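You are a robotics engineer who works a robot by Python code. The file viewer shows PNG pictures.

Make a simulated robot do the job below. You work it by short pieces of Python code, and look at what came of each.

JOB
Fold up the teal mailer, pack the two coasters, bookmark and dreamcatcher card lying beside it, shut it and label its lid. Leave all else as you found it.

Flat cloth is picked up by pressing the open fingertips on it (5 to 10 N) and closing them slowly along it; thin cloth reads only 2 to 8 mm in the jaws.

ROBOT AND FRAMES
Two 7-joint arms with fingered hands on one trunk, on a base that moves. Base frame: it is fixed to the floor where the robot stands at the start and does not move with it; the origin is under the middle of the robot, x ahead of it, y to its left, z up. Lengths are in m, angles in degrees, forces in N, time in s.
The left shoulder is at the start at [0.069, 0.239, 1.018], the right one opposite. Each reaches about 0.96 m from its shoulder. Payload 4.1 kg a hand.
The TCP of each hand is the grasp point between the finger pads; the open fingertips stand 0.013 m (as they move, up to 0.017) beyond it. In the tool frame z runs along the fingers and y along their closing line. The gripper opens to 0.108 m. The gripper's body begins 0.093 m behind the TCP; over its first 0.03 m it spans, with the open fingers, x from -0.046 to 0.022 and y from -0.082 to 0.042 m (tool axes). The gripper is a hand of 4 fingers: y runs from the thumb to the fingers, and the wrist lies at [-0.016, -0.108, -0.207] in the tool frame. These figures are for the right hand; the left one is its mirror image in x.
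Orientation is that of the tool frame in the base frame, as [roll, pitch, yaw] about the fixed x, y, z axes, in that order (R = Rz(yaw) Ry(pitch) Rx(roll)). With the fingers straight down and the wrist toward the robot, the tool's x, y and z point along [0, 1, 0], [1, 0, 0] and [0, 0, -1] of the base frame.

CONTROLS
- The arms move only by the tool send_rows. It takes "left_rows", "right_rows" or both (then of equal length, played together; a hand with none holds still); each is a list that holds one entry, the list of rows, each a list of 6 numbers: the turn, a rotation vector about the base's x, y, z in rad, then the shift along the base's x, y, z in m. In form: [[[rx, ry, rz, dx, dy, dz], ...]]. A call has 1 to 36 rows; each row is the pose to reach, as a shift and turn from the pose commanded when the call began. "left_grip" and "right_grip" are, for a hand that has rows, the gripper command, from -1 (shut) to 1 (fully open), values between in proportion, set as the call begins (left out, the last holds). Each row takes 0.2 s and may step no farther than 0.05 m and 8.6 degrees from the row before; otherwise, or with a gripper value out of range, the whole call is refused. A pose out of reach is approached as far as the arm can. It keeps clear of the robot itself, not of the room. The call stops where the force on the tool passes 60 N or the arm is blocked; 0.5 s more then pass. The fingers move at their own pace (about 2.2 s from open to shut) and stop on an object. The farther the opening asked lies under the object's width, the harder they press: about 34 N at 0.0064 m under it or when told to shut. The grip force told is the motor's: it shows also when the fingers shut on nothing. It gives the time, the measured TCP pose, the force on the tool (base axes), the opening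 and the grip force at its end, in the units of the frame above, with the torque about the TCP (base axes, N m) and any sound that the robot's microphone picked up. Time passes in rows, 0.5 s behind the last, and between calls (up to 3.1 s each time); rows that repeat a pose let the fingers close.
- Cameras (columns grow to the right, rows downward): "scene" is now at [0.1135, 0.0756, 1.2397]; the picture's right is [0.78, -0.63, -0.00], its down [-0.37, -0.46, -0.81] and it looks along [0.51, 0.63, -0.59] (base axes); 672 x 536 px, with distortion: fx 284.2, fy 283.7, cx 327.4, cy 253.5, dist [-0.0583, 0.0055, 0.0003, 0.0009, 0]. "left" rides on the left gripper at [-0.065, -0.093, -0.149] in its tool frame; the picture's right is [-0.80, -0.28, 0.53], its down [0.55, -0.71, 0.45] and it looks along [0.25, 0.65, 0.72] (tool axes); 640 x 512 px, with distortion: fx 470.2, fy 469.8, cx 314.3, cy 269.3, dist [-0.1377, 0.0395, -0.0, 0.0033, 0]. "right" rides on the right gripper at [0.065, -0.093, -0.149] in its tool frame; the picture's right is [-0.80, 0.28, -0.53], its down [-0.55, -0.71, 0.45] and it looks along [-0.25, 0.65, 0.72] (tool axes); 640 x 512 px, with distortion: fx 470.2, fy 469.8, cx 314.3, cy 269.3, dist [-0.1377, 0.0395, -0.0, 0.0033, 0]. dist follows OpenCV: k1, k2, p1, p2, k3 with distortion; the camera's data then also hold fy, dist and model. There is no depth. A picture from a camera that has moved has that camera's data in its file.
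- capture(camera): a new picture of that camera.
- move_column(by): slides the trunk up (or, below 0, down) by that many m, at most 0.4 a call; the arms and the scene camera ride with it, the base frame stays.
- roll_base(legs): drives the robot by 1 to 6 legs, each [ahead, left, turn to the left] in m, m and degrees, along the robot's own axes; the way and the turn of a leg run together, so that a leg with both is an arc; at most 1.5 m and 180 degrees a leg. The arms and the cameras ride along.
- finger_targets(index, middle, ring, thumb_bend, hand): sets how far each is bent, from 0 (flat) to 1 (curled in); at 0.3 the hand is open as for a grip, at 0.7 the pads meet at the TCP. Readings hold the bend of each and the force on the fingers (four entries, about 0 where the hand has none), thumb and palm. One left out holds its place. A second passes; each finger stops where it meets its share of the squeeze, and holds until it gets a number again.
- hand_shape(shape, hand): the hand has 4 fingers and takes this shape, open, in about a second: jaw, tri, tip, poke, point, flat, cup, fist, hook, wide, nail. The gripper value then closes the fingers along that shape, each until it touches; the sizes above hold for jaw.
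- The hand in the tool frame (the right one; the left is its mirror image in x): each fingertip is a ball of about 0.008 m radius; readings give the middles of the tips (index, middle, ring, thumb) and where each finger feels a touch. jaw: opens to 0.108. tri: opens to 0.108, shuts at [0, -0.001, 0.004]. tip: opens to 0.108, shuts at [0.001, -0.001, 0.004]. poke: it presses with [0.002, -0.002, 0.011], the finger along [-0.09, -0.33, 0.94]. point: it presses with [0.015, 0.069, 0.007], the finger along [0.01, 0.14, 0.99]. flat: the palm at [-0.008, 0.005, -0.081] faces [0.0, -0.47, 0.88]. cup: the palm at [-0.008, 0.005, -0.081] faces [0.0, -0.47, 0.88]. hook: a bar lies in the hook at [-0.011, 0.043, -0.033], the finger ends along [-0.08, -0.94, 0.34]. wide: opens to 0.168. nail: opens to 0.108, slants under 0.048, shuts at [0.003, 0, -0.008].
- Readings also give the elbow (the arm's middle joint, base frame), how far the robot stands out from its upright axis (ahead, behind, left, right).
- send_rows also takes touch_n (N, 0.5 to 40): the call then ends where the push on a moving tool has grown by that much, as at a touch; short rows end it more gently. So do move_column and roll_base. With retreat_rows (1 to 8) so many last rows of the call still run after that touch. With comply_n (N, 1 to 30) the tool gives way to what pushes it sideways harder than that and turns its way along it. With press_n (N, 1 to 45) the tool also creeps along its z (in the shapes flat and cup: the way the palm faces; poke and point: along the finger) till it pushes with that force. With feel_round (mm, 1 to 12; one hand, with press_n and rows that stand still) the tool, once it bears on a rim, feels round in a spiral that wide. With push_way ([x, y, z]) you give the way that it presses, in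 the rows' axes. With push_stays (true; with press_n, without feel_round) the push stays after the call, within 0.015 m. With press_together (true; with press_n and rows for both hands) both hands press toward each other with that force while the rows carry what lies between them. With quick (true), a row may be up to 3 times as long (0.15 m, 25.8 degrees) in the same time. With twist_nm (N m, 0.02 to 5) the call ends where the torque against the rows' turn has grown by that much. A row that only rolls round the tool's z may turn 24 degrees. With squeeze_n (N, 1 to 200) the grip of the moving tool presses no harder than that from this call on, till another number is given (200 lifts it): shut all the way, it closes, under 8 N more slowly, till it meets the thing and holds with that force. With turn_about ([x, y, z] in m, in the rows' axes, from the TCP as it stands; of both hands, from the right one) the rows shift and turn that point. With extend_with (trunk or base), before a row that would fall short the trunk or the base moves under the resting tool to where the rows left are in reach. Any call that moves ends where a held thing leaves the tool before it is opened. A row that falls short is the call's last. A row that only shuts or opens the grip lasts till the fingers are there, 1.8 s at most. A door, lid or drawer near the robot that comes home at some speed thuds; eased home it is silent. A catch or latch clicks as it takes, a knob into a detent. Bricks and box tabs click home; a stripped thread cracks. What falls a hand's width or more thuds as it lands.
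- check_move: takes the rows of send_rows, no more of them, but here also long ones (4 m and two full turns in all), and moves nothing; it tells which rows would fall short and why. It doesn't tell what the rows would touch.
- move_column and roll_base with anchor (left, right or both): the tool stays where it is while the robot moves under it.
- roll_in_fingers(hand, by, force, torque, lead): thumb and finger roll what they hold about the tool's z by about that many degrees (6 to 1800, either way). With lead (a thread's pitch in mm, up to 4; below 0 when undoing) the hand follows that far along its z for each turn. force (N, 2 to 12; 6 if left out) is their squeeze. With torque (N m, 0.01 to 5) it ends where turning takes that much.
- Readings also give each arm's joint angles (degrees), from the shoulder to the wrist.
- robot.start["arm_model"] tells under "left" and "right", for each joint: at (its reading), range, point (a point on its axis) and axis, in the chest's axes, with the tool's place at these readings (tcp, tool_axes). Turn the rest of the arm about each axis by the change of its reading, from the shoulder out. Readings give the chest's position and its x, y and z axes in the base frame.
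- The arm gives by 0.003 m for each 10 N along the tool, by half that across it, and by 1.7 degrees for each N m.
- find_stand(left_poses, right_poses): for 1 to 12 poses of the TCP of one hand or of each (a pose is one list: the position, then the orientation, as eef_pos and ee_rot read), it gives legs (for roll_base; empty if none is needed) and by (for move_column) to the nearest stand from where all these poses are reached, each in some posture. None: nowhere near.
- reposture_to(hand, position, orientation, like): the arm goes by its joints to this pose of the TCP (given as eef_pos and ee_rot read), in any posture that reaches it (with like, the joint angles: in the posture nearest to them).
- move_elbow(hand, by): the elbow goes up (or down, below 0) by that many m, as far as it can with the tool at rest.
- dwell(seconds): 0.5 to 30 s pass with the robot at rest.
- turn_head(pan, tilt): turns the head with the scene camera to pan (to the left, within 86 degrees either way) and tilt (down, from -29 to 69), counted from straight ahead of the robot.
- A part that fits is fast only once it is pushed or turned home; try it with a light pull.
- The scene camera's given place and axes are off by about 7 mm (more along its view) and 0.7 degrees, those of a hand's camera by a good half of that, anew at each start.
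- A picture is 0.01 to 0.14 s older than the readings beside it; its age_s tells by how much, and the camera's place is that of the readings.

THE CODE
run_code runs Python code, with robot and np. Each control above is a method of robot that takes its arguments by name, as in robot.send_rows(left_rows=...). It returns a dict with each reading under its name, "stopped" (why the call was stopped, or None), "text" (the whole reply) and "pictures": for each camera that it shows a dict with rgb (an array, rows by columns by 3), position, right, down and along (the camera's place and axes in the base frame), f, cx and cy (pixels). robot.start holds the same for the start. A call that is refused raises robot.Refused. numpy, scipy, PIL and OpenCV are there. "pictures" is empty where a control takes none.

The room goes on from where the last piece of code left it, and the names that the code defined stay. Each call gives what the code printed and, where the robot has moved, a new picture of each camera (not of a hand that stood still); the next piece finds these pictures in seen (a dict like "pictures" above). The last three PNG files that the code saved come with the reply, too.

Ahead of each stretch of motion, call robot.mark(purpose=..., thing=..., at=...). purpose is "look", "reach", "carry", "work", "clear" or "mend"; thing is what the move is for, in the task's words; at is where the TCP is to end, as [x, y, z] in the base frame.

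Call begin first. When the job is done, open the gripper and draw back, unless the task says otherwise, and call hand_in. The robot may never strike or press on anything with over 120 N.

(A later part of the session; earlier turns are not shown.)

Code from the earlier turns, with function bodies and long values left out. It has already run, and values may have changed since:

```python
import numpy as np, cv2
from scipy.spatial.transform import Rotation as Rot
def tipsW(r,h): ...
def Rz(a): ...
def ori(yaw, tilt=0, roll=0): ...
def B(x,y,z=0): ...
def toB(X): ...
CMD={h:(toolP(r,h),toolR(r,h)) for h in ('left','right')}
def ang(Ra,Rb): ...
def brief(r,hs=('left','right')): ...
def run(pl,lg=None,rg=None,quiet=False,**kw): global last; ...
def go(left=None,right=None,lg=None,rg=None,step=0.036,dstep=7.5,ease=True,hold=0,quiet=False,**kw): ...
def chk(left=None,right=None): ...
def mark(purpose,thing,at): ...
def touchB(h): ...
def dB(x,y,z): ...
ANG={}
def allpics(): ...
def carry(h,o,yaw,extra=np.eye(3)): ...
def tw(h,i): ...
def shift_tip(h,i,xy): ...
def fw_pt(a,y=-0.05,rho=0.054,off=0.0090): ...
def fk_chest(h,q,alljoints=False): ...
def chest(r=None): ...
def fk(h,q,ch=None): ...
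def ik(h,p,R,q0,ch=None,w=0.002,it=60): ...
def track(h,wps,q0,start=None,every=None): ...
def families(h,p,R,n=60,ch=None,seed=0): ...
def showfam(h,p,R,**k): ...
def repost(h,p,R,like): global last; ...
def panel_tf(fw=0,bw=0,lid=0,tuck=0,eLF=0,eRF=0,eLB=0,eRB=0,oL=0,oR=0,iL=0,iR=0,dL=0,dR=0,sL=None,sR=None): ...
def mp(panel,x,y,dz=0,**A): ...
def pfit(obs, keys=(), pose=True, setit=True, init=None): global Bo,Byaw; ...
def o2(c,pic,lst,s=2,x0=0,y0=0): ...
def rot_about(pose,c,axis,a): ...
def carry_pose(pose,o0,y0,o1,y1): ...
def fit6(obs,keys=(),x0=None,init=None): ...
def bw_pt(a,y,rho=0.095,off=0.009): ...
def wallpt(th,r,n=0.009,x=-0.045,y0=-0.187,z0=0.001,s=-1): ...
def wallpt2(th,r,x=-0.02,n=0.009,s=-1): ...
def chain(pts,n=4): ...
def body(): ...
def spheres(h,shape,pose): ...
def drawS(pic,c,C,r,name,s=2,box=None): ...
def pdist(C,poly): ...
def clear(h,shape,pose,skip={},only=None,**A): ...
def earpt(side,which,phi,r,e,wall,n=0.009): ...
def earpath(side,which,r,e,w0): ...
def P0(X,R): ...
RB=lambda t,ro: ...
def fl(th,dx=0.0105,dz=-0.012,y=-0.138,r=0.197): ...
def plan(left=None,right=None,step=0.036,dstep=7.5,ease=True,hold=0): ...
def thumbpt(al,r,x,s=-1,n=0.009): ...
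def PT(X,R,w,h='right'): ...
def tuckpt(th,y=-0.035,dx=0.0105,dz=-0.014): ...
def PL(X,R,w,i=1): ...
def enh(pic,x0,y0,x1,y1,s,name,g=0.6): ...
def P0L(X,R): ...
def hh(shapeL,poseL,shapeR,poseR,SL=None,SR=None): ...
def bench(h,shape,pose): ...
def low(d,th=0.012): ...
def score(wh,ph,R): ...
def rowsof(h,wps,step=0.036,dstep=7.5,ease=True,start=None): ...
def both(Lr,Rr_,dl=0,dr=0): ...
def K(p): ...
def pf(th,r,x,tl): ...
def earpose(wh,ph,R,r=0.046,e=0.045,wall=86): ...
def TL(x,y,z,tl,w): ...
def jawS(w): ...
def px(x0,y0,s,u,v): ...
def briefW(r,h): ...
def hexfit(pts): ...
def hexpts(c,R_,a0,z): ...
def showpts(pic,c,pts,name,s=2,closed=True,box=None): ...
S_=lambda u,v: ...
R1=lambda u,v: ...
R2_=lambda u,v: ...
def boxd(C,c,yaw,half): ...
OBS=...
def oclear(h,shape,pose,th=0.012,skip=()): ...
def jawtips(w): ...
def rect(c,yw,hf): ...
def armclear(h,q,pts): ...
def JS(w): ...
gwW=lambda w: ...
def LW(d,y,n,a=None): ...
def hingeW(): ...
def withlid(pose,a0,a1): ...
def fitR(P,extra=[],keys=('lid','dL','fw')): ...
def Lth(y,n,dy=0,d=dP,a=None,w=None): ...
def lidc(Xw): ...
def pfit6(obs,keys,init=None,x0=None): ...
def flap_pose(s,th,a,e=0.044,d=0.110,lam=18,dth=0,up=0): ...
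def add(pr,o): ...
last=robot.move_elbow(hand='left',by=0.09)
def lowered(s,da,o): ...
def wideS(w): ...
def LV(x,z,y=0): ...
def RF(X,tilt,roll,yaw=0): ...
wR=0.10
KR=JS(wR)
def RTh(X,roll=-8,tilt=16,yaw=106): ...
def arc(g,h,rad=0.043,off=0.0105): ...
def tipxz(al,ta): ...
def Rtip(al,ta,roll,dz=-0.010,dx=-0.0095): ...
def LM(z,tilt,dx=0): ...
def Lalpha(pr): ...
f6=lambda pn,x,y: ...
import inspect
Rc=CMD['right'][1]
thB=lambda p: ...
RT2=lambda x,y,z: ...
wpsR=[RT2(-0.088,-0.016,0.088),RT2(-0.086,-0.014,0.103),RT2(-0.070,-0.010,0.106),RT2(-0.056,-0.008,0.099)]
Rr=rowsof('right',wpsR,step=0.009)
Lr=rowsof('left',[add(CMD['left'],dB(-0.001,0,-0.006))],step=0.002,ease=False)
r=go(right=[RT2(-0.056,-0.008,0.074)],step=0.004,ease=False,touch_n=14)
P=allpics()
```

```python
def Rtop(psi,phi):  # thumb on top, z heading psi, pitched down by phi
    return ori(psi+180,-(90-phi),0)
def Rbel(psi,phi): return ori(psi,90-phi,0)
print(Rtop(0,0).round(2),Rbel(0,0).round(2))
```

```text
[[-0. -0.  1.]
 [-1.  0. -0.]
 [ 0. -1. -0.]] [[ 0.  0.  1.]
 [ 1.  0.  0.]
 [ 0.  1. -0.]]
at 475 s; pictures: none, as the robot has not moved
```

```python
Lc=np.array([0.7538,0.008,0.882]); Lyaw=5.8
LP=lambda x,y,z=0:Lc+Rz(Lyaw)@np.array([x,y,z])
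for psi in (-30,5.8,35,65,95):
    print('TOP psi',psi,'printer'); showfam('right',LP(-0.048,0),Rtop(psi,0),n=25)
    print('   box'); showfam('right',B(-0.048,-0.018,0.1),Rtop(psi-9.7,12),n=25)
print(last['right_joint angles'])
```

```text
TOP psi -30 printer
   [  17.   -4.   16.   77.  -31.  -43. -150.] elbow [0.22 0.23 0.99] margin 19
   [  13.   15.  -10.   78.  -25.  -51. -124.] elbow [0.2  0.12 0.99] margin 38
   [ 17.  35. -37.  80. -15. -57. -98.] elbow [0.22 0.01 1.04] margin 58
   [ 36. -21.  57.  78. -31. -33. 172.] elbow [0.29 0.34 1.05] margin 0
   [ 18.  36. -40.  80. -15. -57. -96.] elbow [0.22 0.01 1.05] margin 58
   [ 74. -16. 122.  82.  -7. -30. 100.] elbow [0.42 0.36 1.2 ] margin 7
   [ 82.  -7. 140.  84.   2. -33.  75.] elbow [0.45 0.32 1.25] margin 7
   [  62.  -22.  120.   81. -164.   29.  -94.] elbow [0.37 0.37 1.14] margin 0
   [  75.  -14.  145.   78. -154.   30. -124.] elbow [0.42 0.36 1.2 ] margin 2
   [  65.   51. -106.   81. -164.   56.  124.] elbow [ 0.4  -0.01  1.27] margin 0
   [  81.   36. -141.   79. -156.   50.  152.] elbow [0.46 0.09 1.32] margin 6
   box
   [   9.  -12.  -55.   85.  -42. -103.  -90.] elbow [0.15 0.32 0.98] margin 11
   [  -2.  -23.  -43.   82.  -58.  -90. -100.] elbow [0.09 0.38 1.  ] margin 0
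   [  70.    6. -111.  102.   45. -104.  -17.] elbow [0.44 0.27 1.2 ] margin 11
   [  8. -12. -40. 102. 134. 103.  67.] elbow [0.15 0.31 0.98] margin 11
   [  67.    5.  -94.   86. -142.  105.  139.] elbow [0.44 0.27 1.19] margin 10
   [ 111.  -22. -143.   80.  -84.   52.  161.] elbow [0.38 0.48 1.37] margin 1
TOP psi 5.8 printer
   [ 12.   9.  17.  88.  26. -51. 155.] elbow [0.19 0.14 0.98] margin 17
   [   8.   36.  -18.   87.   23.  -32. -163.] elbow [ 0.16 -0.01  1.03] margin 9
   [ 45. -12.  80.  85.   8. -69. 105.] elbow [0.35 0.29 1.07] margin 11
   [  15.   52.  -44.   83.    2.  -20. -118.] elbow [ 0.19 -0.07  1.11] margin 54
   [ 19.  56. -54.  80. -12. -17. -97.] elbow [ 0.21 -0.09  1.13] margin 64
   [ 27.  61. -67.  76. -32. -15. -68.] elbow [ 0.23 -0.1   1.17] margin 68
   [ 37.  64. -84.  74. -49. -16. -40.] elbow [ 0.27 -0.1   1.21] margin 63
   [ 77.   9. 143.  78. -20. -66.  58.] elbow [0.47 0.21 1.25] margin 4
   [  51.   64. -106.   73.  -56.  -22.  -19.] elbow [ 0.31 -0.09  1.25] margin 41
   [  11.   15.   27.   73. -136.   47.  -47.] elbow [0.18 0.1  0.99] margin 28
   [   8.   25.   11.   72. -130.   39.  -35.] elbow [0.17 0.04 1.01] margin 34
   [  39.  -11.   90.   79. -163.   67.  -91.] elbow [0.31 0.28 1.04] margin 1
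   [  10.   39.   -8.   72. -124.   28.  -18.] elbow [ 0.17 -0.03  1.05] margin 40
   [  16.   52.  -30.   72. -126.   18.    4.] elbow [ 0.2  -0.08  1.12] margin 38
   [  58.   64. -102.   87.  162.   27.  123.] elbow [ 0.34 -0.08  1.28] margin 2
   box
   [  -7.   -6.  -51.  104.  -40.  -77. -130.] elbow [0.05 0.27 0.97] margin 17
   [  11.   10.  -68.  107.  -26.  -91. -107.] elbow [0.17 0.18 0.97] margin 24
   [ -18.  -18.  -42.  102.  -48.  -66. -144.] elbow [0.   0.35 0.99] margin 5
   [ 23.  16. -80. 110. -16. -96. -92.] elbow [0.24 0.14 1.  ] margin 19
   [ -20.  -21.  -40.  102.  -49.  -63. -147.] elbow [-0.    0.37  1.01] margin 2
   [ 44.  21. -99. 113.   0. -99. -67.] elbow [0.36 0.14 1.08] margin 16
   [  2.   4. -42. 117. 156.  87.  42.] elbow [0.12 0.2  0.96] margin 8
   [  66.   17.  -99.  109. -158.   94.  120.] elbow [0.45 0.2  1.19] margin 6
   [  79.   10. -111.  106. -149.   87.  135.] elbow [0.47 0.26 1.26] margin 15
TOP psi 35 printer
   [ 22.  14.  34.  73.  48. -77. 113.] elbow [0.26 0.11 1.02] margin 37
   [ 68.  18. 134.  56. -34. -82.  56.] elbow [0.45 0.14 1.21] margin 13
   [  53.   63.  -94.   60. -164.  -25.   67.] elbow [ 0.32 -0.09  1.26] margin 0
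   [  60.   60. -112.   55. -141.  -31.   54.] elbow [ 0.35 -0.07  1.27] margin 23
   [  17.   28.   20.   51. -106.   61.  -83.] elbow [0.22 0.03 1.04] margin 49
   [  34.    7.   79.   59. -157.   86. -102.] elbow [0.31 0.15 1.04] margin 7
   [ 17.  31.  12.  50. -99.  58. -82.] elbow [0.22 0.01 1.04] margin 48
   [ 16.  38.  -3.  50. -84.  50. -82.] elbow [ 0.21 -0.02  1.06] margin 48
   [ 18.  47. -27.  52. -59.  39. -86.] elbow [ 0.22 -0.06  1.1 ] margin 50
   [ 21.  53. -43.  55. -39.  31. -94.] elbow [ 0.22 -0.08  1.13] margin 53
   [  31.   62.  -72.   65.    6.   21. -120.] elbow [ 0.25 -0.1   1.18] margin 52
   [  37.   64.  -85.   70.   30.   19. -138.] elbow [ 0.27 -0.1   1.21] margin 34
   box
   [  -8.    5.  -47.  117.  -15.  -69. -161.] elbow [0.05 0.2  0.96] margin 11
   [-20. -16. -34. 116. -17. -66. 171.] elbow [-0.01  0.33  0.99] margin 1
   [  13.   25.  -69.  119.  -12.  -73. -126.] elbow [0.18 0.08 1.  ] margin 25
   [-23. -23. -30. 116. -18. -65. 162.] elbow [-0.01  0.38  1.01] margin 0
   [  21.   29.  -77.  119.  -11.  -73. -115.] elbow [0.23 0.06 1.02] margin 25
   [  84.   17. -144.  120.   -3.  -71.  -33.] elbow [0.48 0.21 1.3 ] margin 3
   [  95.    4. -133.  117. -164.   68.  146.] elbow [0.47 0.32 1.34] margin 0
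TOP psi 65 printer
   box
   [ -2.  14. -38. 122.  19. -72. 167.] elbow [0.09 0.14 0.97] margin 5
   [  34.   45.  -85.  121.    6.  -46. -132.] elbow [ 0.29 -0.02  1.11] margin 23
   [   2.   20.  -25.  111. -143.   67.  -26.] elbow [0.12 0.09 0.98] margin 21
   [ -11.  -20.    6.  114. -160.   86.  -70.] elbow [0.05 0.34 0.98] margin 3
   [   3.   21.  -26.  111. -143.   66.  -24.] elbow [0.13 0.08 0.98] margin 21
   [ -11.  -22.    8.  114. -161.   87.  -73.] elbow [0.05 0.35 0.99] margin 1
   [  12.   31.  -38.  111. -141.   58.  -10.] elbow [0.18 0.03 1.02] margin 23
   [  22.   39.  -51.  112. -142.   51.    4.] elbow [ 0.24 -0.    1.06] margin 22
   [  62.   44.  -98.  116. -162.   39.   63.] elbow [0.41 0.02 1.23] margin 2
TOP psi 95 printer
   box
   [  3.   0. -16. 114.  39. -97. 123.] elbow [0.13 0.22 0.96] margin 18
   [ 36.  47. -73. 118.  55. -41. 167.] elbow [ 0.3  -0.03  1.13] margin 5
   [  65.   48. -116.  110.   11.   -9. -133.] elbow [ 0.4  -0.    1.26] margin 31
   [  68.   47. -119.  102.  -31.   -0.  -89.] elbow [0.41 0.01 1.27] margin 28
   [   5.    2.   -2.   98. -137.   95.  -75.] elbow [0.14 0.2  0.96] margin 20
   [   5.  -19.   20.  102. -159.  108.  -97.] elbow [0.14 0.33 0.98] margin 4
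   [  11.   22.  -22.   97. -121.   77.  -61.] elbow [0.18 0.08 1.  ] margin 38
   [  22.   36.  -43.   96. -108.   58.  -52.] elbow [0.24 0.01 1.06] margin 48
   [  32.   44.  -59.   96. -100.   45.  -47.] elbow [ 0.29 -0.02  1.11] margin 48
   [ 43.  48. -77.  96. -92.  32. -45.] elbow [ 0.34 -0.02  1.16] margin 48
   [  83.   39. -121.  103. -157.    2.   53.] elbow [0.46 0.08 1.33] margin 7
[66.4, 37.5, -108.6, 96.2, -20.8, 11.4, 71.2]
at 475 s; pictures: none, as the robot has not moved
```

```python
Rr=rowsof('right',[add(CMD['right'],dB(-0.002,-0.004,0.04))],step=0.014)
Lr=rowsof('left',[add(CMD['left'],dB(0.002,0,0.009))],step=0.003,ease=False)
mark('clear','mailer lid',Rr[-1][0])
r=run(both(Lr,Rr))
print(touchB('left'),touchB('right'),r.get('heard'))
P=allpics()
enh(P['scene'],235,180,425,345,6,'s.png')
enh(P['right'],150,300,600,512,3,'r.png')
```

```text
t 476.5 stopped: None
left B [ 0.0666 -0.0195  0.0657] F_B [-0.  -0.4  0. ] w 0.0553 gf 0.0 ff [0.0, 0.0, 0.0, 0.0, 0.0, 0.0] err [ 0.8 -1.1  1.4] 0.4
   tipsB [[0.0886, -0.0275, 0.0385], [0.0891, -0.011, 0.0366], [0.0921, 0.0074, 0.0404], [0.0387, -0.0162, 0.0886]] q [79.9, 14.9, -104.4, 66.3, 100.2, -60.6, 59.1]
right B [-0.0807  0.0362  0.1294] F_B [-0.9  0.3  0.5] w 0.0999 gf 0.0 ff [0.1, 0.1, 0.1, 0.0, 0.0, 0.0] err [-1.  -1.3 -1. ] 0.3
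   tipsB [[-0.1047, 0.0866, 0.1408], [-0.0875, 0.0935, 0.1424], [-0.0706, 0.0978, 0.1461], [-0.0585, -0.0135, 0.1112]] q [70.0, 40.5, -109.1, 101.5, -20.5, 10.4, 73.4]
  * left joints allow a turn about the tool's z of [60.0, -40.0]
  * right joints allow a turn about the tool's z of [160.0, -30.0]
  * stops so far 2, the hardest at 64 N
[] [] None
at 477 s; pictures: scene, right, left, s.png, r.png
```

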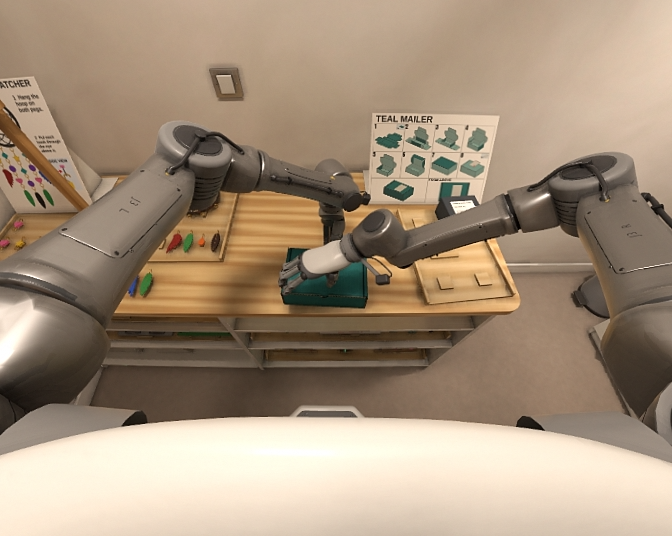

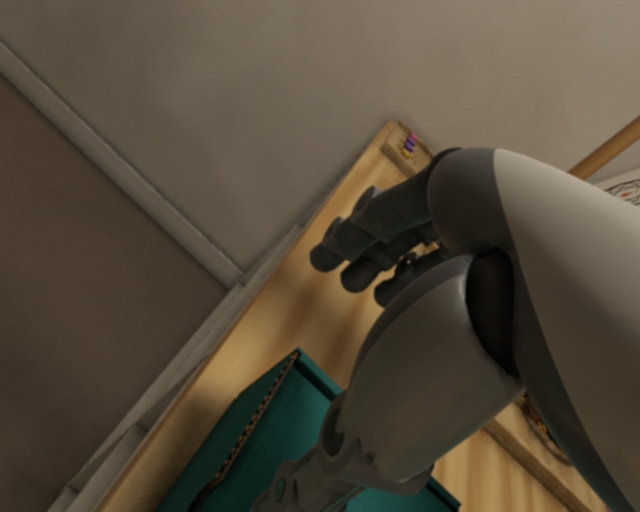

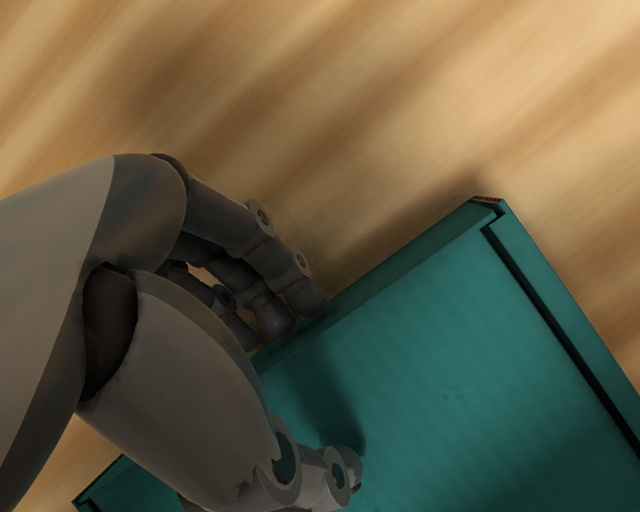

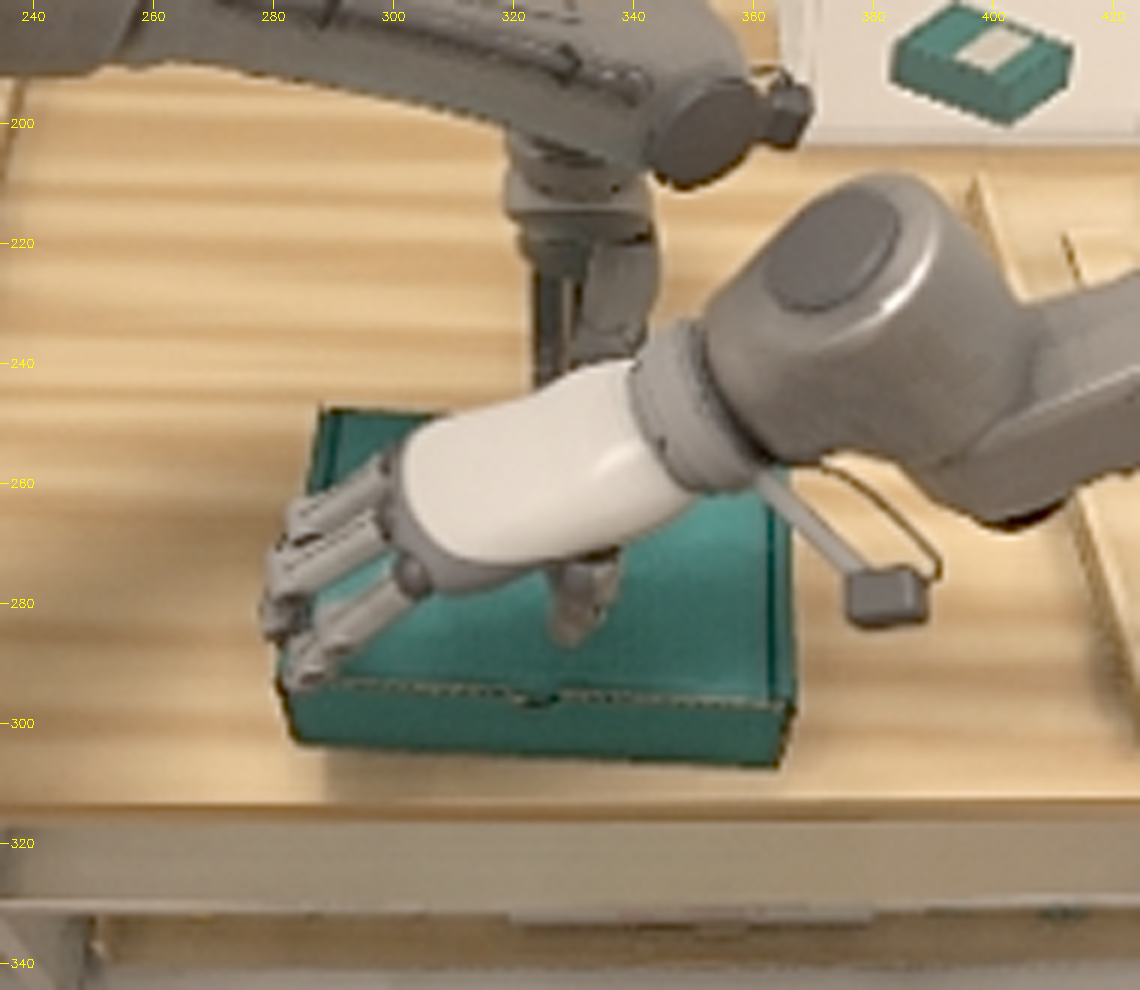

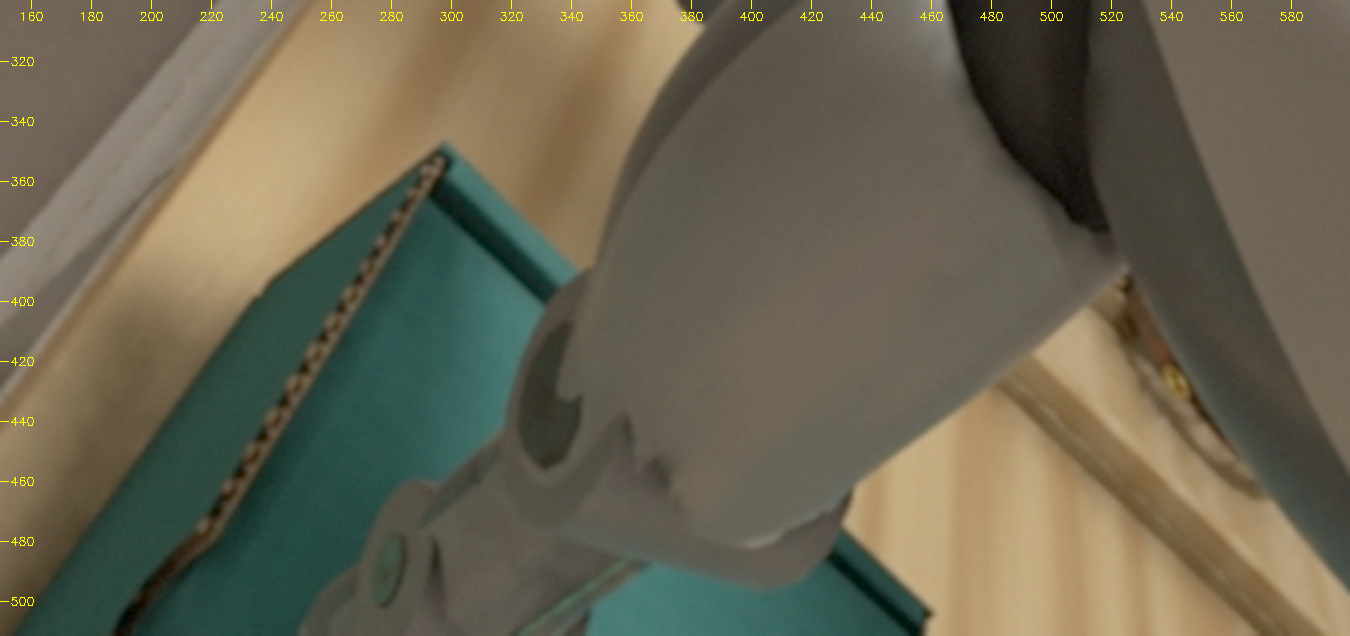

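```python
from scipy.spatial.transform import Slerp
def slerpR(Ra,Rb,u): return Slerp([0,1],Rot.from_matrix([Ra,Rb]))(u).as_matrix()
R_a=CMD['right'][1]; R_b=Rtop(5.8,8)
print(ang(R_a,R_b))
pre=(LP(-0.058-0.055,0,0.012),R_b)
wps=[(np.array([0.47,0.38,0.975]),slerpR(R_a,R_b,0.25)),(np.array([0.53,0.2,0.985]),slerpR(R_a,R_b,0.62)),(np.array([0.595,0.04,0.935]),slerpR(R_a,R_b,0.92)),pre]
q=track('right',wps,last['right_joint angles'],start=CMD['right'])
Rr=rowsof('right',wps,step=0.04,dstep=7.5)
print(len(Rr))
ANG.update(lid=91,tuck=90)
for p in Rr: print(p[0].round(3),oclear('right',JS(0.06),p,th=0.025),low(clear('right',KR,p,only=['lid','oR','fw']),0.03),hh(JS(0.056),CMD['left'],KR,p),bench('right',KR,p))
chk(right=wps)
```

```text
119.37954288965079
[-0.064 -0.079  0.175] [  94.   48. -131.  114.  -34.    5.   73.] err 0.0000 elbow [0.44 0.05 1.42] wrist [0.47 0.28 1.19]
[ 0.008 -0.255  0.185] [ 102.   58. -133.  118. -126.   23.  126.] err 0.0000 elbow [0.4  0.   1.48] wrist [0.43 0.18 1.2 ]
[ 0.084 -0.41   0.135] [  63.   78. -101.  109. -160.   30.   95.] err 0.0000 elbow [ 0.29 -0.13  1.35] wrist [0.42 0.04 1.09]
[ 0.133 -0.45   0.094] [  41.   74.  -76.   93. -160.   22.   74.] err 0.0000 elbow [ 0.26 -0.13  1.27] wrist [ 0.45 -0.01  1.03]
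18
[0.463 0.483 0.938] {} {} (0.085, 36, 36) (0.116, 36)
[0.464 0.455 0.952] {} {} (0.093, 38, 36) (0.135, 36)
[0.466 0.426 0.964] {} {} (0.105, 39, 36) (0.153, 0)
[0.468 0.397 0.972] {} {} (0.109, 70, 39) (0.155, 0)
[0.472 0.368 0.976] {} {} (0.108, 70, 38) (0.153, 0)
[0.478 0.339 0.979] {} {} (0.11, 70, 37) (0.149, 0)
[0.487 0.31  0.981] {} {} (0.114, 70, 36) (0.146, 0)
[0.498 0.28  0.983] {} {} (0.122, 70, 36) (0.142, 0)
[0.51  0.25  0.984] {} {} (0.134, 70, 24) (0.138, 0)
[0.522 0.22  0.985] {} {} (0.141, 70, 24) (0.134, 0)
[0.534 0.189 0.985] {} {} (0.156, 70, 24) (0.13, 0)
[0.545 0.155 0.98 ] {} {} (0.18, 70, 24) (0.121, 0)
[0.557 0.12  0.97 ] {} {} (0.211, 70, 24) (0.109, 0)
[0.57  0.086 0.957] {} {} (0.246, 70, 24) (0.094, 0)
[0.586 0.055 0.943] {} {} (0.278, 70, 38) (0.077, 3)
[0.604 0.029 0.928] {} {} (0.301, 70, 39) (0.059, 3)
[0.628 0.007 0.906] {} {} (0.323, 70, 39) (0.037, 3)
[ 0.641 -0.003  0.894] {'floor': (0.0242, 7), 'riserP': (0.0236, 31)} {} (0.333, 70, 39) (0.024, 3)
every row is in reach
right fingertips at the last pose, as now bent (base frame): [[0.595, 0.231, 0.836], [0.586, 0.248, 0.835], [0.575, 0.262, 0.836], [0.6, 0.252, 0.949]]
at 477 s; pictures: scene
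```

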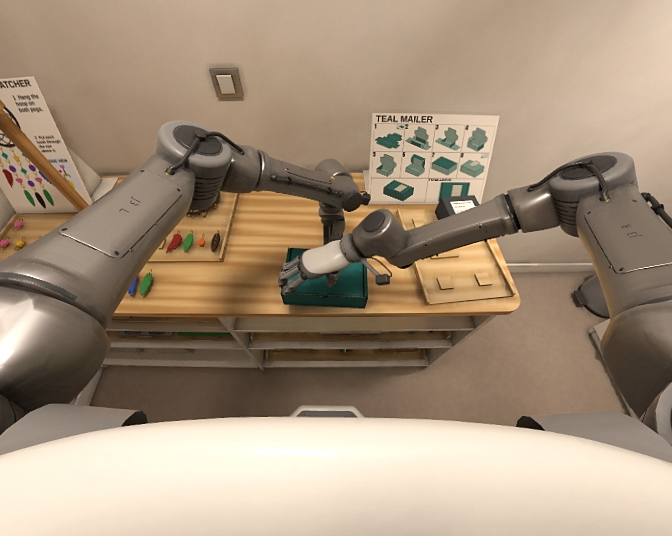

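```python
q0=np.array(last['right_joint angles'],float)
tg=(LP(-0.058-0.075,0,0.04),Rtop(5.8,14))
for guess in ([45,66,-95,90,-45,-20,-35],[35,62,-85,90,-30,-20,-60]):
    q1,e=ik('right',tg[0],tg[1],guess); print(q1.round(0),e)
    for u in np.linspace(0,1,11):
        p,R,pts,_=fk('right',q0+(q1-q0)*u)
        print(round(u,1),p.round(3),oclear('right',KR,(p,R),th=0.04),low(clear('right',KR,(p,R),only=['lid','oR','fw']),0.05),hh(JS(0.056),CMD['left'],KR,(p,R)),pts[3].round(2))
qq=track('right',[pre,(LP(-0.047,0,0),Rtop(5.8,5)),(LP(-0.07,0,0.04),Rtop(5.8,5)),(B(-0.06,-0.2,0.14),Rtop(0,8)),(B(-0.048,-0.018,0.1),Rtop(-3.9,14)),(B(-0.1,-0.018,0.1),Rtop(-3.9,14))],q1,start=tg)
```

```text
[  60.   78. -118.   99.  -24.  -22.  -50.] 2.0120872587190557e-05
0.0 [0.459 0.495 0.933] {} {'fw': (0.0387, 36), 'lid': (0.0382, 36)} (0.088, 36, 36) [0.44 0.05 1.27]
0.1 [0.496 0.455 0.917] {} {'fw': (0.0422, 0), 'lid': (0.0272, 36)} (0.053, 36, 36) [0.43 0.03 1.27]
0.2 [0.53  0.411 0.905] {} {'fw': (0.0398, 0), 'lid': (0.0219, 36), 'oR': (0.0269, 36)} (0.048, 38, 24) [0.42 0.   1.27]
0.3 [0.56  0.363 0.896] {} {'lid': (0.0043, 0), 'oR': (0.0293, 36)} (0.012, 37, 24) [ 0.4  -0.02  1.28]
0.4 [0.585 0.312 0.891] {} {'lid': (-0.0075, 1), 'oR': (0.0092, 1)} (0.043, 38, 26) [ 0.39 -0.04  1.29]
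0.5 [0.605 0.259 0.89 ] {} {'lid': (0.0203, 24), 'oR': (0.011, 24)} (0.092, 41, 27) [ 0.37 -0.06  1.29]
0.6 [0.619 0.205 0.892] {} {} (0.137, 70, 60) [ 0.35 -0.07  1.3 ]
0.7 [0.628 0.151 0.896] {'floor': (0.0316, 0), 'rimL': (0.0167, 0)} {} (0.181, 70, 60) [ 0.33 -0.09  1.31]
0.8 [0.631 0.098 0.903] {'floor': (0.0331, 0), 'stick': (0.0283, 0)} {} (0.231, 70, 60) [ 0.32 -0.11  1.32]
0.9 [0.629 0.045 0.912] {'floor': (0.0376, 3), 'stick': (0.0357, 0)} {} (0.284, 70, 61) [ 0.3  -0.12  1.33]
1.0 [ 0.621 -0.005  0.922] {} {} (0.33, 70, 39) [ 0.27 -0.13  1.34]
[  49.   79. -102.  102.  -12.  -23.  -68.] 1.1931423414077859e-05
0.0 [0.459 0.495 0.933] {} {'fw': (0.0387, 36), 'lid': (0.0382, 36)} (0.088, 36, 36) [0.44 0.05 1.27]
0.1 [0.497 0.461 0.921] {} {'fw': (0.0477, 0), 'lid': (0.0302, 36)} (0.051, 36, 36) [0.42 0.03 1.26]
0.2 [0.533 0.42  0.911] {} {'fw': (0.0477, 0), 'lid': (0.0267, 36), 'oR': (0.0363, 36)} (0.054, 39, 24) [0.41 0.   1.26]
0.3 [0.564 0.374 0.904] {} {'lid': (0.0149, 0), 'oR': (0.0291, 36)} (0.011, 39, 24) [ 0.39 -0.02  1.26]
0.4 [0.59  0.324 0.9  ] {} {'lid': (-0.0001, 0), 'oR': (0.0243, 0)} (0.03, 41, 25) [ 0.37 -0.05  1.27]
0.5 [0.61  0.271 0.898] {} {'lid': (0.0162, 12), 'oR': (0.0066, 12)} (0.078, 42, 27) [ 0.35 -0.07  1.27]
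0.6 [0.624 0.216 0.898] {} {} (0.126, 70, 60) [ 0.33 -0.08  1.28]
0.7 [0.632 0.16  0.902] {'floor': (0.0376, 0), 'rimL': (0.0226, 0)} {} (0.172, 70, 60) [ 0.31 -0.1   1.28]
0.8 [0.634 0.104 0.907] {'floor': (0.0365, 3), 'stick': (0.0305, 0)} {} (0.225, 70, 60) [ 0.29 -0.12  1.29]
0.9 [0.631 0.048 0.914] {'floor': (0.0389, 3), 'stick': (0.0361, 0)} {} (0.281, 70, 61) [ 0.27 -0.13  1.3 ]
1.0 [ 0.621 -0.005  0.922] {} {} (0.33, 70, 39) [ 0.25 -0.14  1.31]
[ 0.133 -0.45   0.094] [ 38.  73. -90.  92. -26. -21. -60.] err 0.0000 elbow [ 0.24 -0.14  1.26] wrist [ 0.45 -0.01  1.03]
[ 0.198 -0.439  0.082] [ 39.  65. -86.  78. -27. -16. -60.] err 0.0000 elbow [ 0.27 -0.11  1.22] wrist [ 0.51 -0.    1.01]
[ 0.175 -0.443  0.122] [ 42.  72. -90.  89. -24. -20. -61.] err 0.0000 elbow [ 0.26 -0.13  1.26] wrist [ 0.49 -0.    1.05]
[-0.06 -0.2   0.14] [  38.   51. -104.  132.  -18.  -89.  -69.] err 0.0000 elbow [ 0.3  -0.05  1.15] wrist [0.28 0.28 1.08]
[-0.048 -0.018  0.1  ] [ 42.  20. -96. 113.   0. -99. -70.] err 0.0000 elbow [0.35 0.13 1.07] wrist [0.32 0.47 1.06]
[-0.1   -0.018  0.1  ] [  38.   18. -100.  117.   -3. -105.  -68.] err 0.0000 elbow [0.33 0.14 1.05] wrist [0.27 0.47 1.06]
at 477 s; pictures: none, as the robot has not moved
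```

```python
q1,e=ik('right',tg[0],tg[1],[35,62,-85,90,-30,-20,-60])
for qm in ([70,62,-112,116,-20,14,25],[68,66,-110,118,-20,14,35]):
    pm,Rm,_,_=fk('right',np.array(qm,float)); print('mid',pm.round(3),ang(R_a,Rm),ang(Rm,tg[1]))
    wpm=[(CMD['right'][0]*0.6+pm*0.4+[0,0,0.012],slerpR(R_a,Rm,0.35)),(pm,Rm)]
    qq=track('right',wpm,q0,start=CMD['right'])
    for p in rowsof('right',wpm,step=0.042): print('   ',p[0].round(3),low(clear('right',KR,p,only=['lid','oR','fw']),0.05),hh(JS(0.056),CMD['left'],KR,p))
    for u in np.linspace(0,1,6):
        p,R,pts,_=fk('right',np.array(qm)+(q1-qm)*u)
        print(round(u,1),p.round(3),oclear('right',KR,(p,R),th=0.05),low(clear('right',KR,(p,R),only=['lid','oR','fw']),0.06),hh(JS(0.056),CMD['left'],KR,(p,R)),pts[3].round(2))
```

```text
mid [0.459 0.367 0.975] 39.743004148069105 86.02341580489806
[-0.077 -0.015  0.16 ] [  70.   49. -108.  107.  -28.   13.   65.] err 0.0000 elbow [0.42 0.   1.29] wrist [0.49 0.29 1.13]
[-0.074 -0.093  0.175] [  63.   62. -101.  112.  -40.   20.   43.] err 0.0000 elbow [ 0.36 -0.07  1.3 ] wrist [0.46 0.21 1.15]
    [0.462 0.485 0.939] {'fw': (0.0475, 36), 'lid': (0.0453, 36)} (0.085, 36, 36)
    [0.462 0.459 0.955] {} (0.091, 38, 36)
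    [0.461 0.437 0.963] {} (0.098, 39, 36)
    [0.461 0.415 0.968] {} (0.107, 39, 36)
    [0.46  0.395 0.972] {} (0.116, 70, 39)
    [0.46  0.376 0.975] {} (0.116, 70, 38)
    [0.459 0.367 0.975] {} (0.116, 70, 36)
0.0 [0.459 0.367 0.975] {} {} (0.116, 70, 36) [ 0.37 -0.06  1.33]
0.2 [0.52  0.317 0.955] {} {'fw': (0.0597, 0), 'lid': (0.0566, 0), 'oR': (0.0549, 0)} (0.097, 70, 36) [ 0.35 -0.08  1.32]
0.4 [0.569 0.25  0.939] {} {'oR': (0.0539, 12)} (0.113, 70, 24) [ 0.32 -0.1   1.31]
0.6 [0.603 0.171 0.928] {} {} (0.164, 70, 24) [ 0.3  -0.12  1.31]
0.8 [0.62  0.084 0.923] {'floor': (0.0499, 3), 'stick': (0.049, 0)} {} (0.249, 70, 24) [ 0.27 -0.13  1.31]
1.0 [ 0.621 -0.005  0.922] {'floor': (0.047, 15), 'riserP': (0.0422, 6), 'stick': (0.0494, 0)} {} (0.33, 70, 39) [ 0.25 -0.14  1.31]
mid [0.452 0.347 0.984] 28.18835610768518 94.60598786890733
[-0.08  -0.023  0.164] [  70.   51. -108.  109.  -27.   13.   67.] err 0.0000 elbow [ 0.41 -0.01  1.3 ] wrist [0.48 0.28 1.14]
[-0.08  -0.113  0.183] [  62.   66. -101.  115.  -36.   19.   50.] err 0.0000 elbow [ 0.34 -0.09  1.31] wrist [0.45 0.19 1.15]
    [0.461 0.483 0.941] {'fw': (0.048, 36), 'lid': (0.0463, 36)} (0.087, 36, 36)
    [0.459 0.453 0.958] {} (0.098, 38, 36)
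    [0.457 0.423 0.969] {} (0.112, 39, 36)
    [0.455 0.393 0.977] {} (0.126, 70, 39)
    [0.453 0.362 0.983] {} (0.131, 70, 38)
    [0.452 0.347 0.984] {} (0.135, 70, 36)
0.0 [0.452 0.347 0.984] {} {} (0.135, 70, 36) [ 0.35 -0.08  1.33]
0.2 [0.514 0.298 0.96 ] {} {} (0.115, 70, 24) [ 0.33 -0.1   1.32]
0.4 [0.563 0.233 0.942] {} {} (0.114, 70, 24) [ 0.31 -0.11  1.32]
0.6 [0.598 0.158 0.931] {} {} (0.169, 70, 24) [ 0.29 -0.12  1.31]
0.8 [0.617 0.077 0.924] {} {} (0.252, 70, 24) [ 0.27 -0.13  1.31]
1.0 [ 0.621 -0.005  0.922] {'floor': (0.047, 15), 'riserP': (0.0422, 6), 'stick': (0.0494, 0)} {} (0.33, 70, 39) [ 0.25 -0.14  1.31]
at 477 s; pictures: none, as the robot has not moved
```

```python
mark('reach','label',LP(-0.047,0,0))
r=go(right=wpm,rg=gwW(0.034),step=0.042,quiet=True); briefW(r,'right')
qn=np.array(r['right_joint angles'],float)
ok=True
for u in np.linspace(0,1,11):
    p,R,pts,_=fk('right',qn+(q1-qn)*u)
    d=min(v[0] for v in clear('right',JS(0.06),(p,R),only=['lid','oR','fw']).values()); d2=hh(JS(0.056),CMD['left'],JS(0.06),(p,R))[0]
    ok&=(d>0.035 and d2>0.06 and not oclear('right',JS(0.06),(p,R),th=0.03))
print(ok)
if ok:
    repost('right',tg[0],tg[1],q1); briefW(last,'right')
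P=allpics()
showpts(P['right'],'right',[rect(*OBS['label']),rect(*OBS['printer'])],'r.png')
```

```text
t 478.2 stopped: None | heard None
right W [0.4512 0.3455 0.9819] F [ 0.2 -0.4 -1.3] w 0.0325 gf 0.2 ff [0.0, 0.1, 0.0, 0.0, 0.0, 0.0] err [-1.2 -1.7 -1.7] 0.5 q [61.9, 67.0, -100.3, 115.9, -37.5, 18.3, 51.4]
  tips [[0.4356, 0.3616, 0.9782], [0.4477, 0.3715, 0.9872], [0.4595, 0.3778, 0.9972], [0.4636, 0.3292, 0.9768]]
  touch []
True
t 480.8 stopped: None
right B [ 0.1134 -0.4539  0.1218] F_B [-0.2  0.3  0.6] w 0.034 gf 0.1 ff [0.0, 0.1, 0.0, 0.1, 0.0, 0.0] err [ 0.2 -0.3  0. ] 0.2
   tipsB [[0.1126, -0.4633, 0.0965], [0.109, -0.4446, 0.097], [0.104, -0.4285, 0.0971], [0.1223, -0.4508, 0.1457]] q [49.2, 79.6, -102.7, 102.3, -11.7, -23.3, -68.2]
  * stops so far 2, the hardest at 64 N
t 480.8 stopped: None | heard None
right W [ 0.6217 -0.0058  0.922 ] F [-0.2  0.3  0.6] w 0.034 gf 0.1 ff [0.0, 0.1, 0.0, 0.1, 0.0, 0.0] err [ 0.2 -0.3  0. ] 0.2 q [49.2, 79.6, -102.7, 102.3, -11.7, -23.3, -68.2]
  tips [[0.6203, -0.0151, 0.8967], [0.618, 0.0039, 0.8972], [0.6142, 0.0203, 0.8973], [0.6308, -0.0033, 0.9459]]
  touch []
at 481 s; pictures: scene, right, r.png
```

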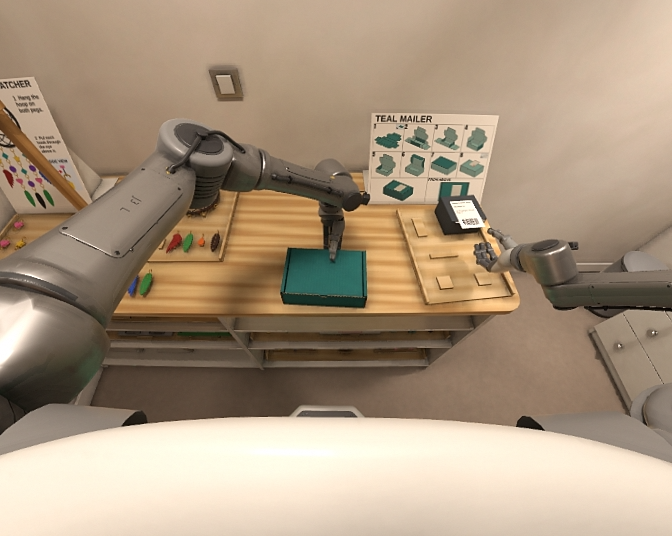

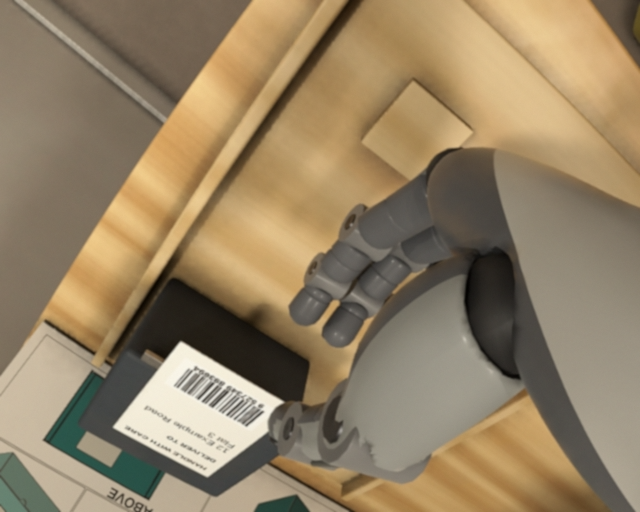

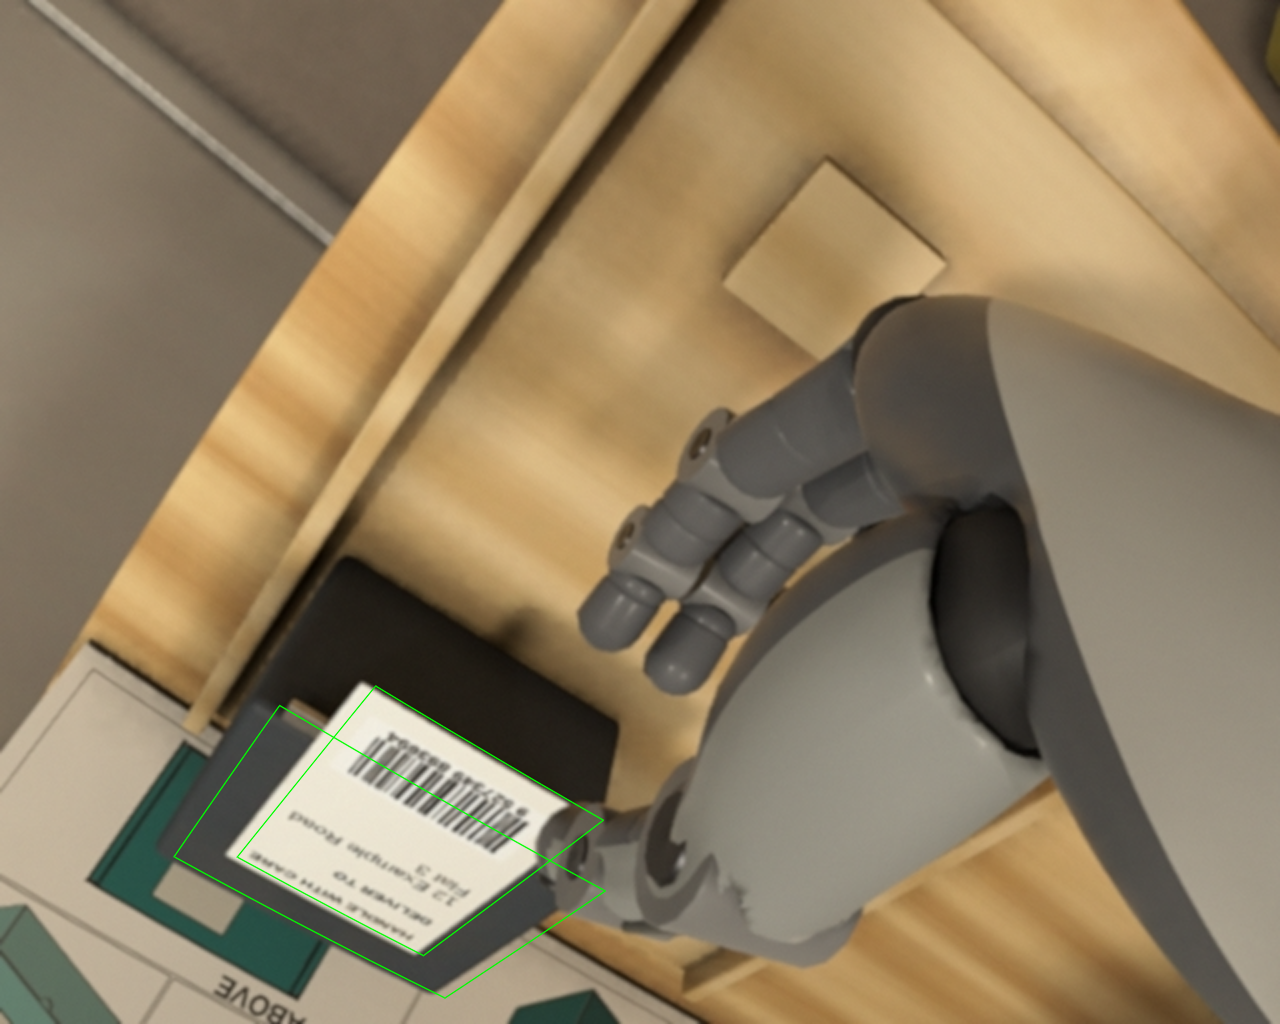

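```python
enh(P['right'],60,260,330,510,4,'r.png',g=0.7)
enh(P['scene'],425,185,505,250,14,'s.png',g=0.8)
enh(P['scene'],270,235,380,320,10,'b.png',g=0.7)
Plab0=P
```

```text
at 481 s; pictures: r.png, s.png, b.png
```

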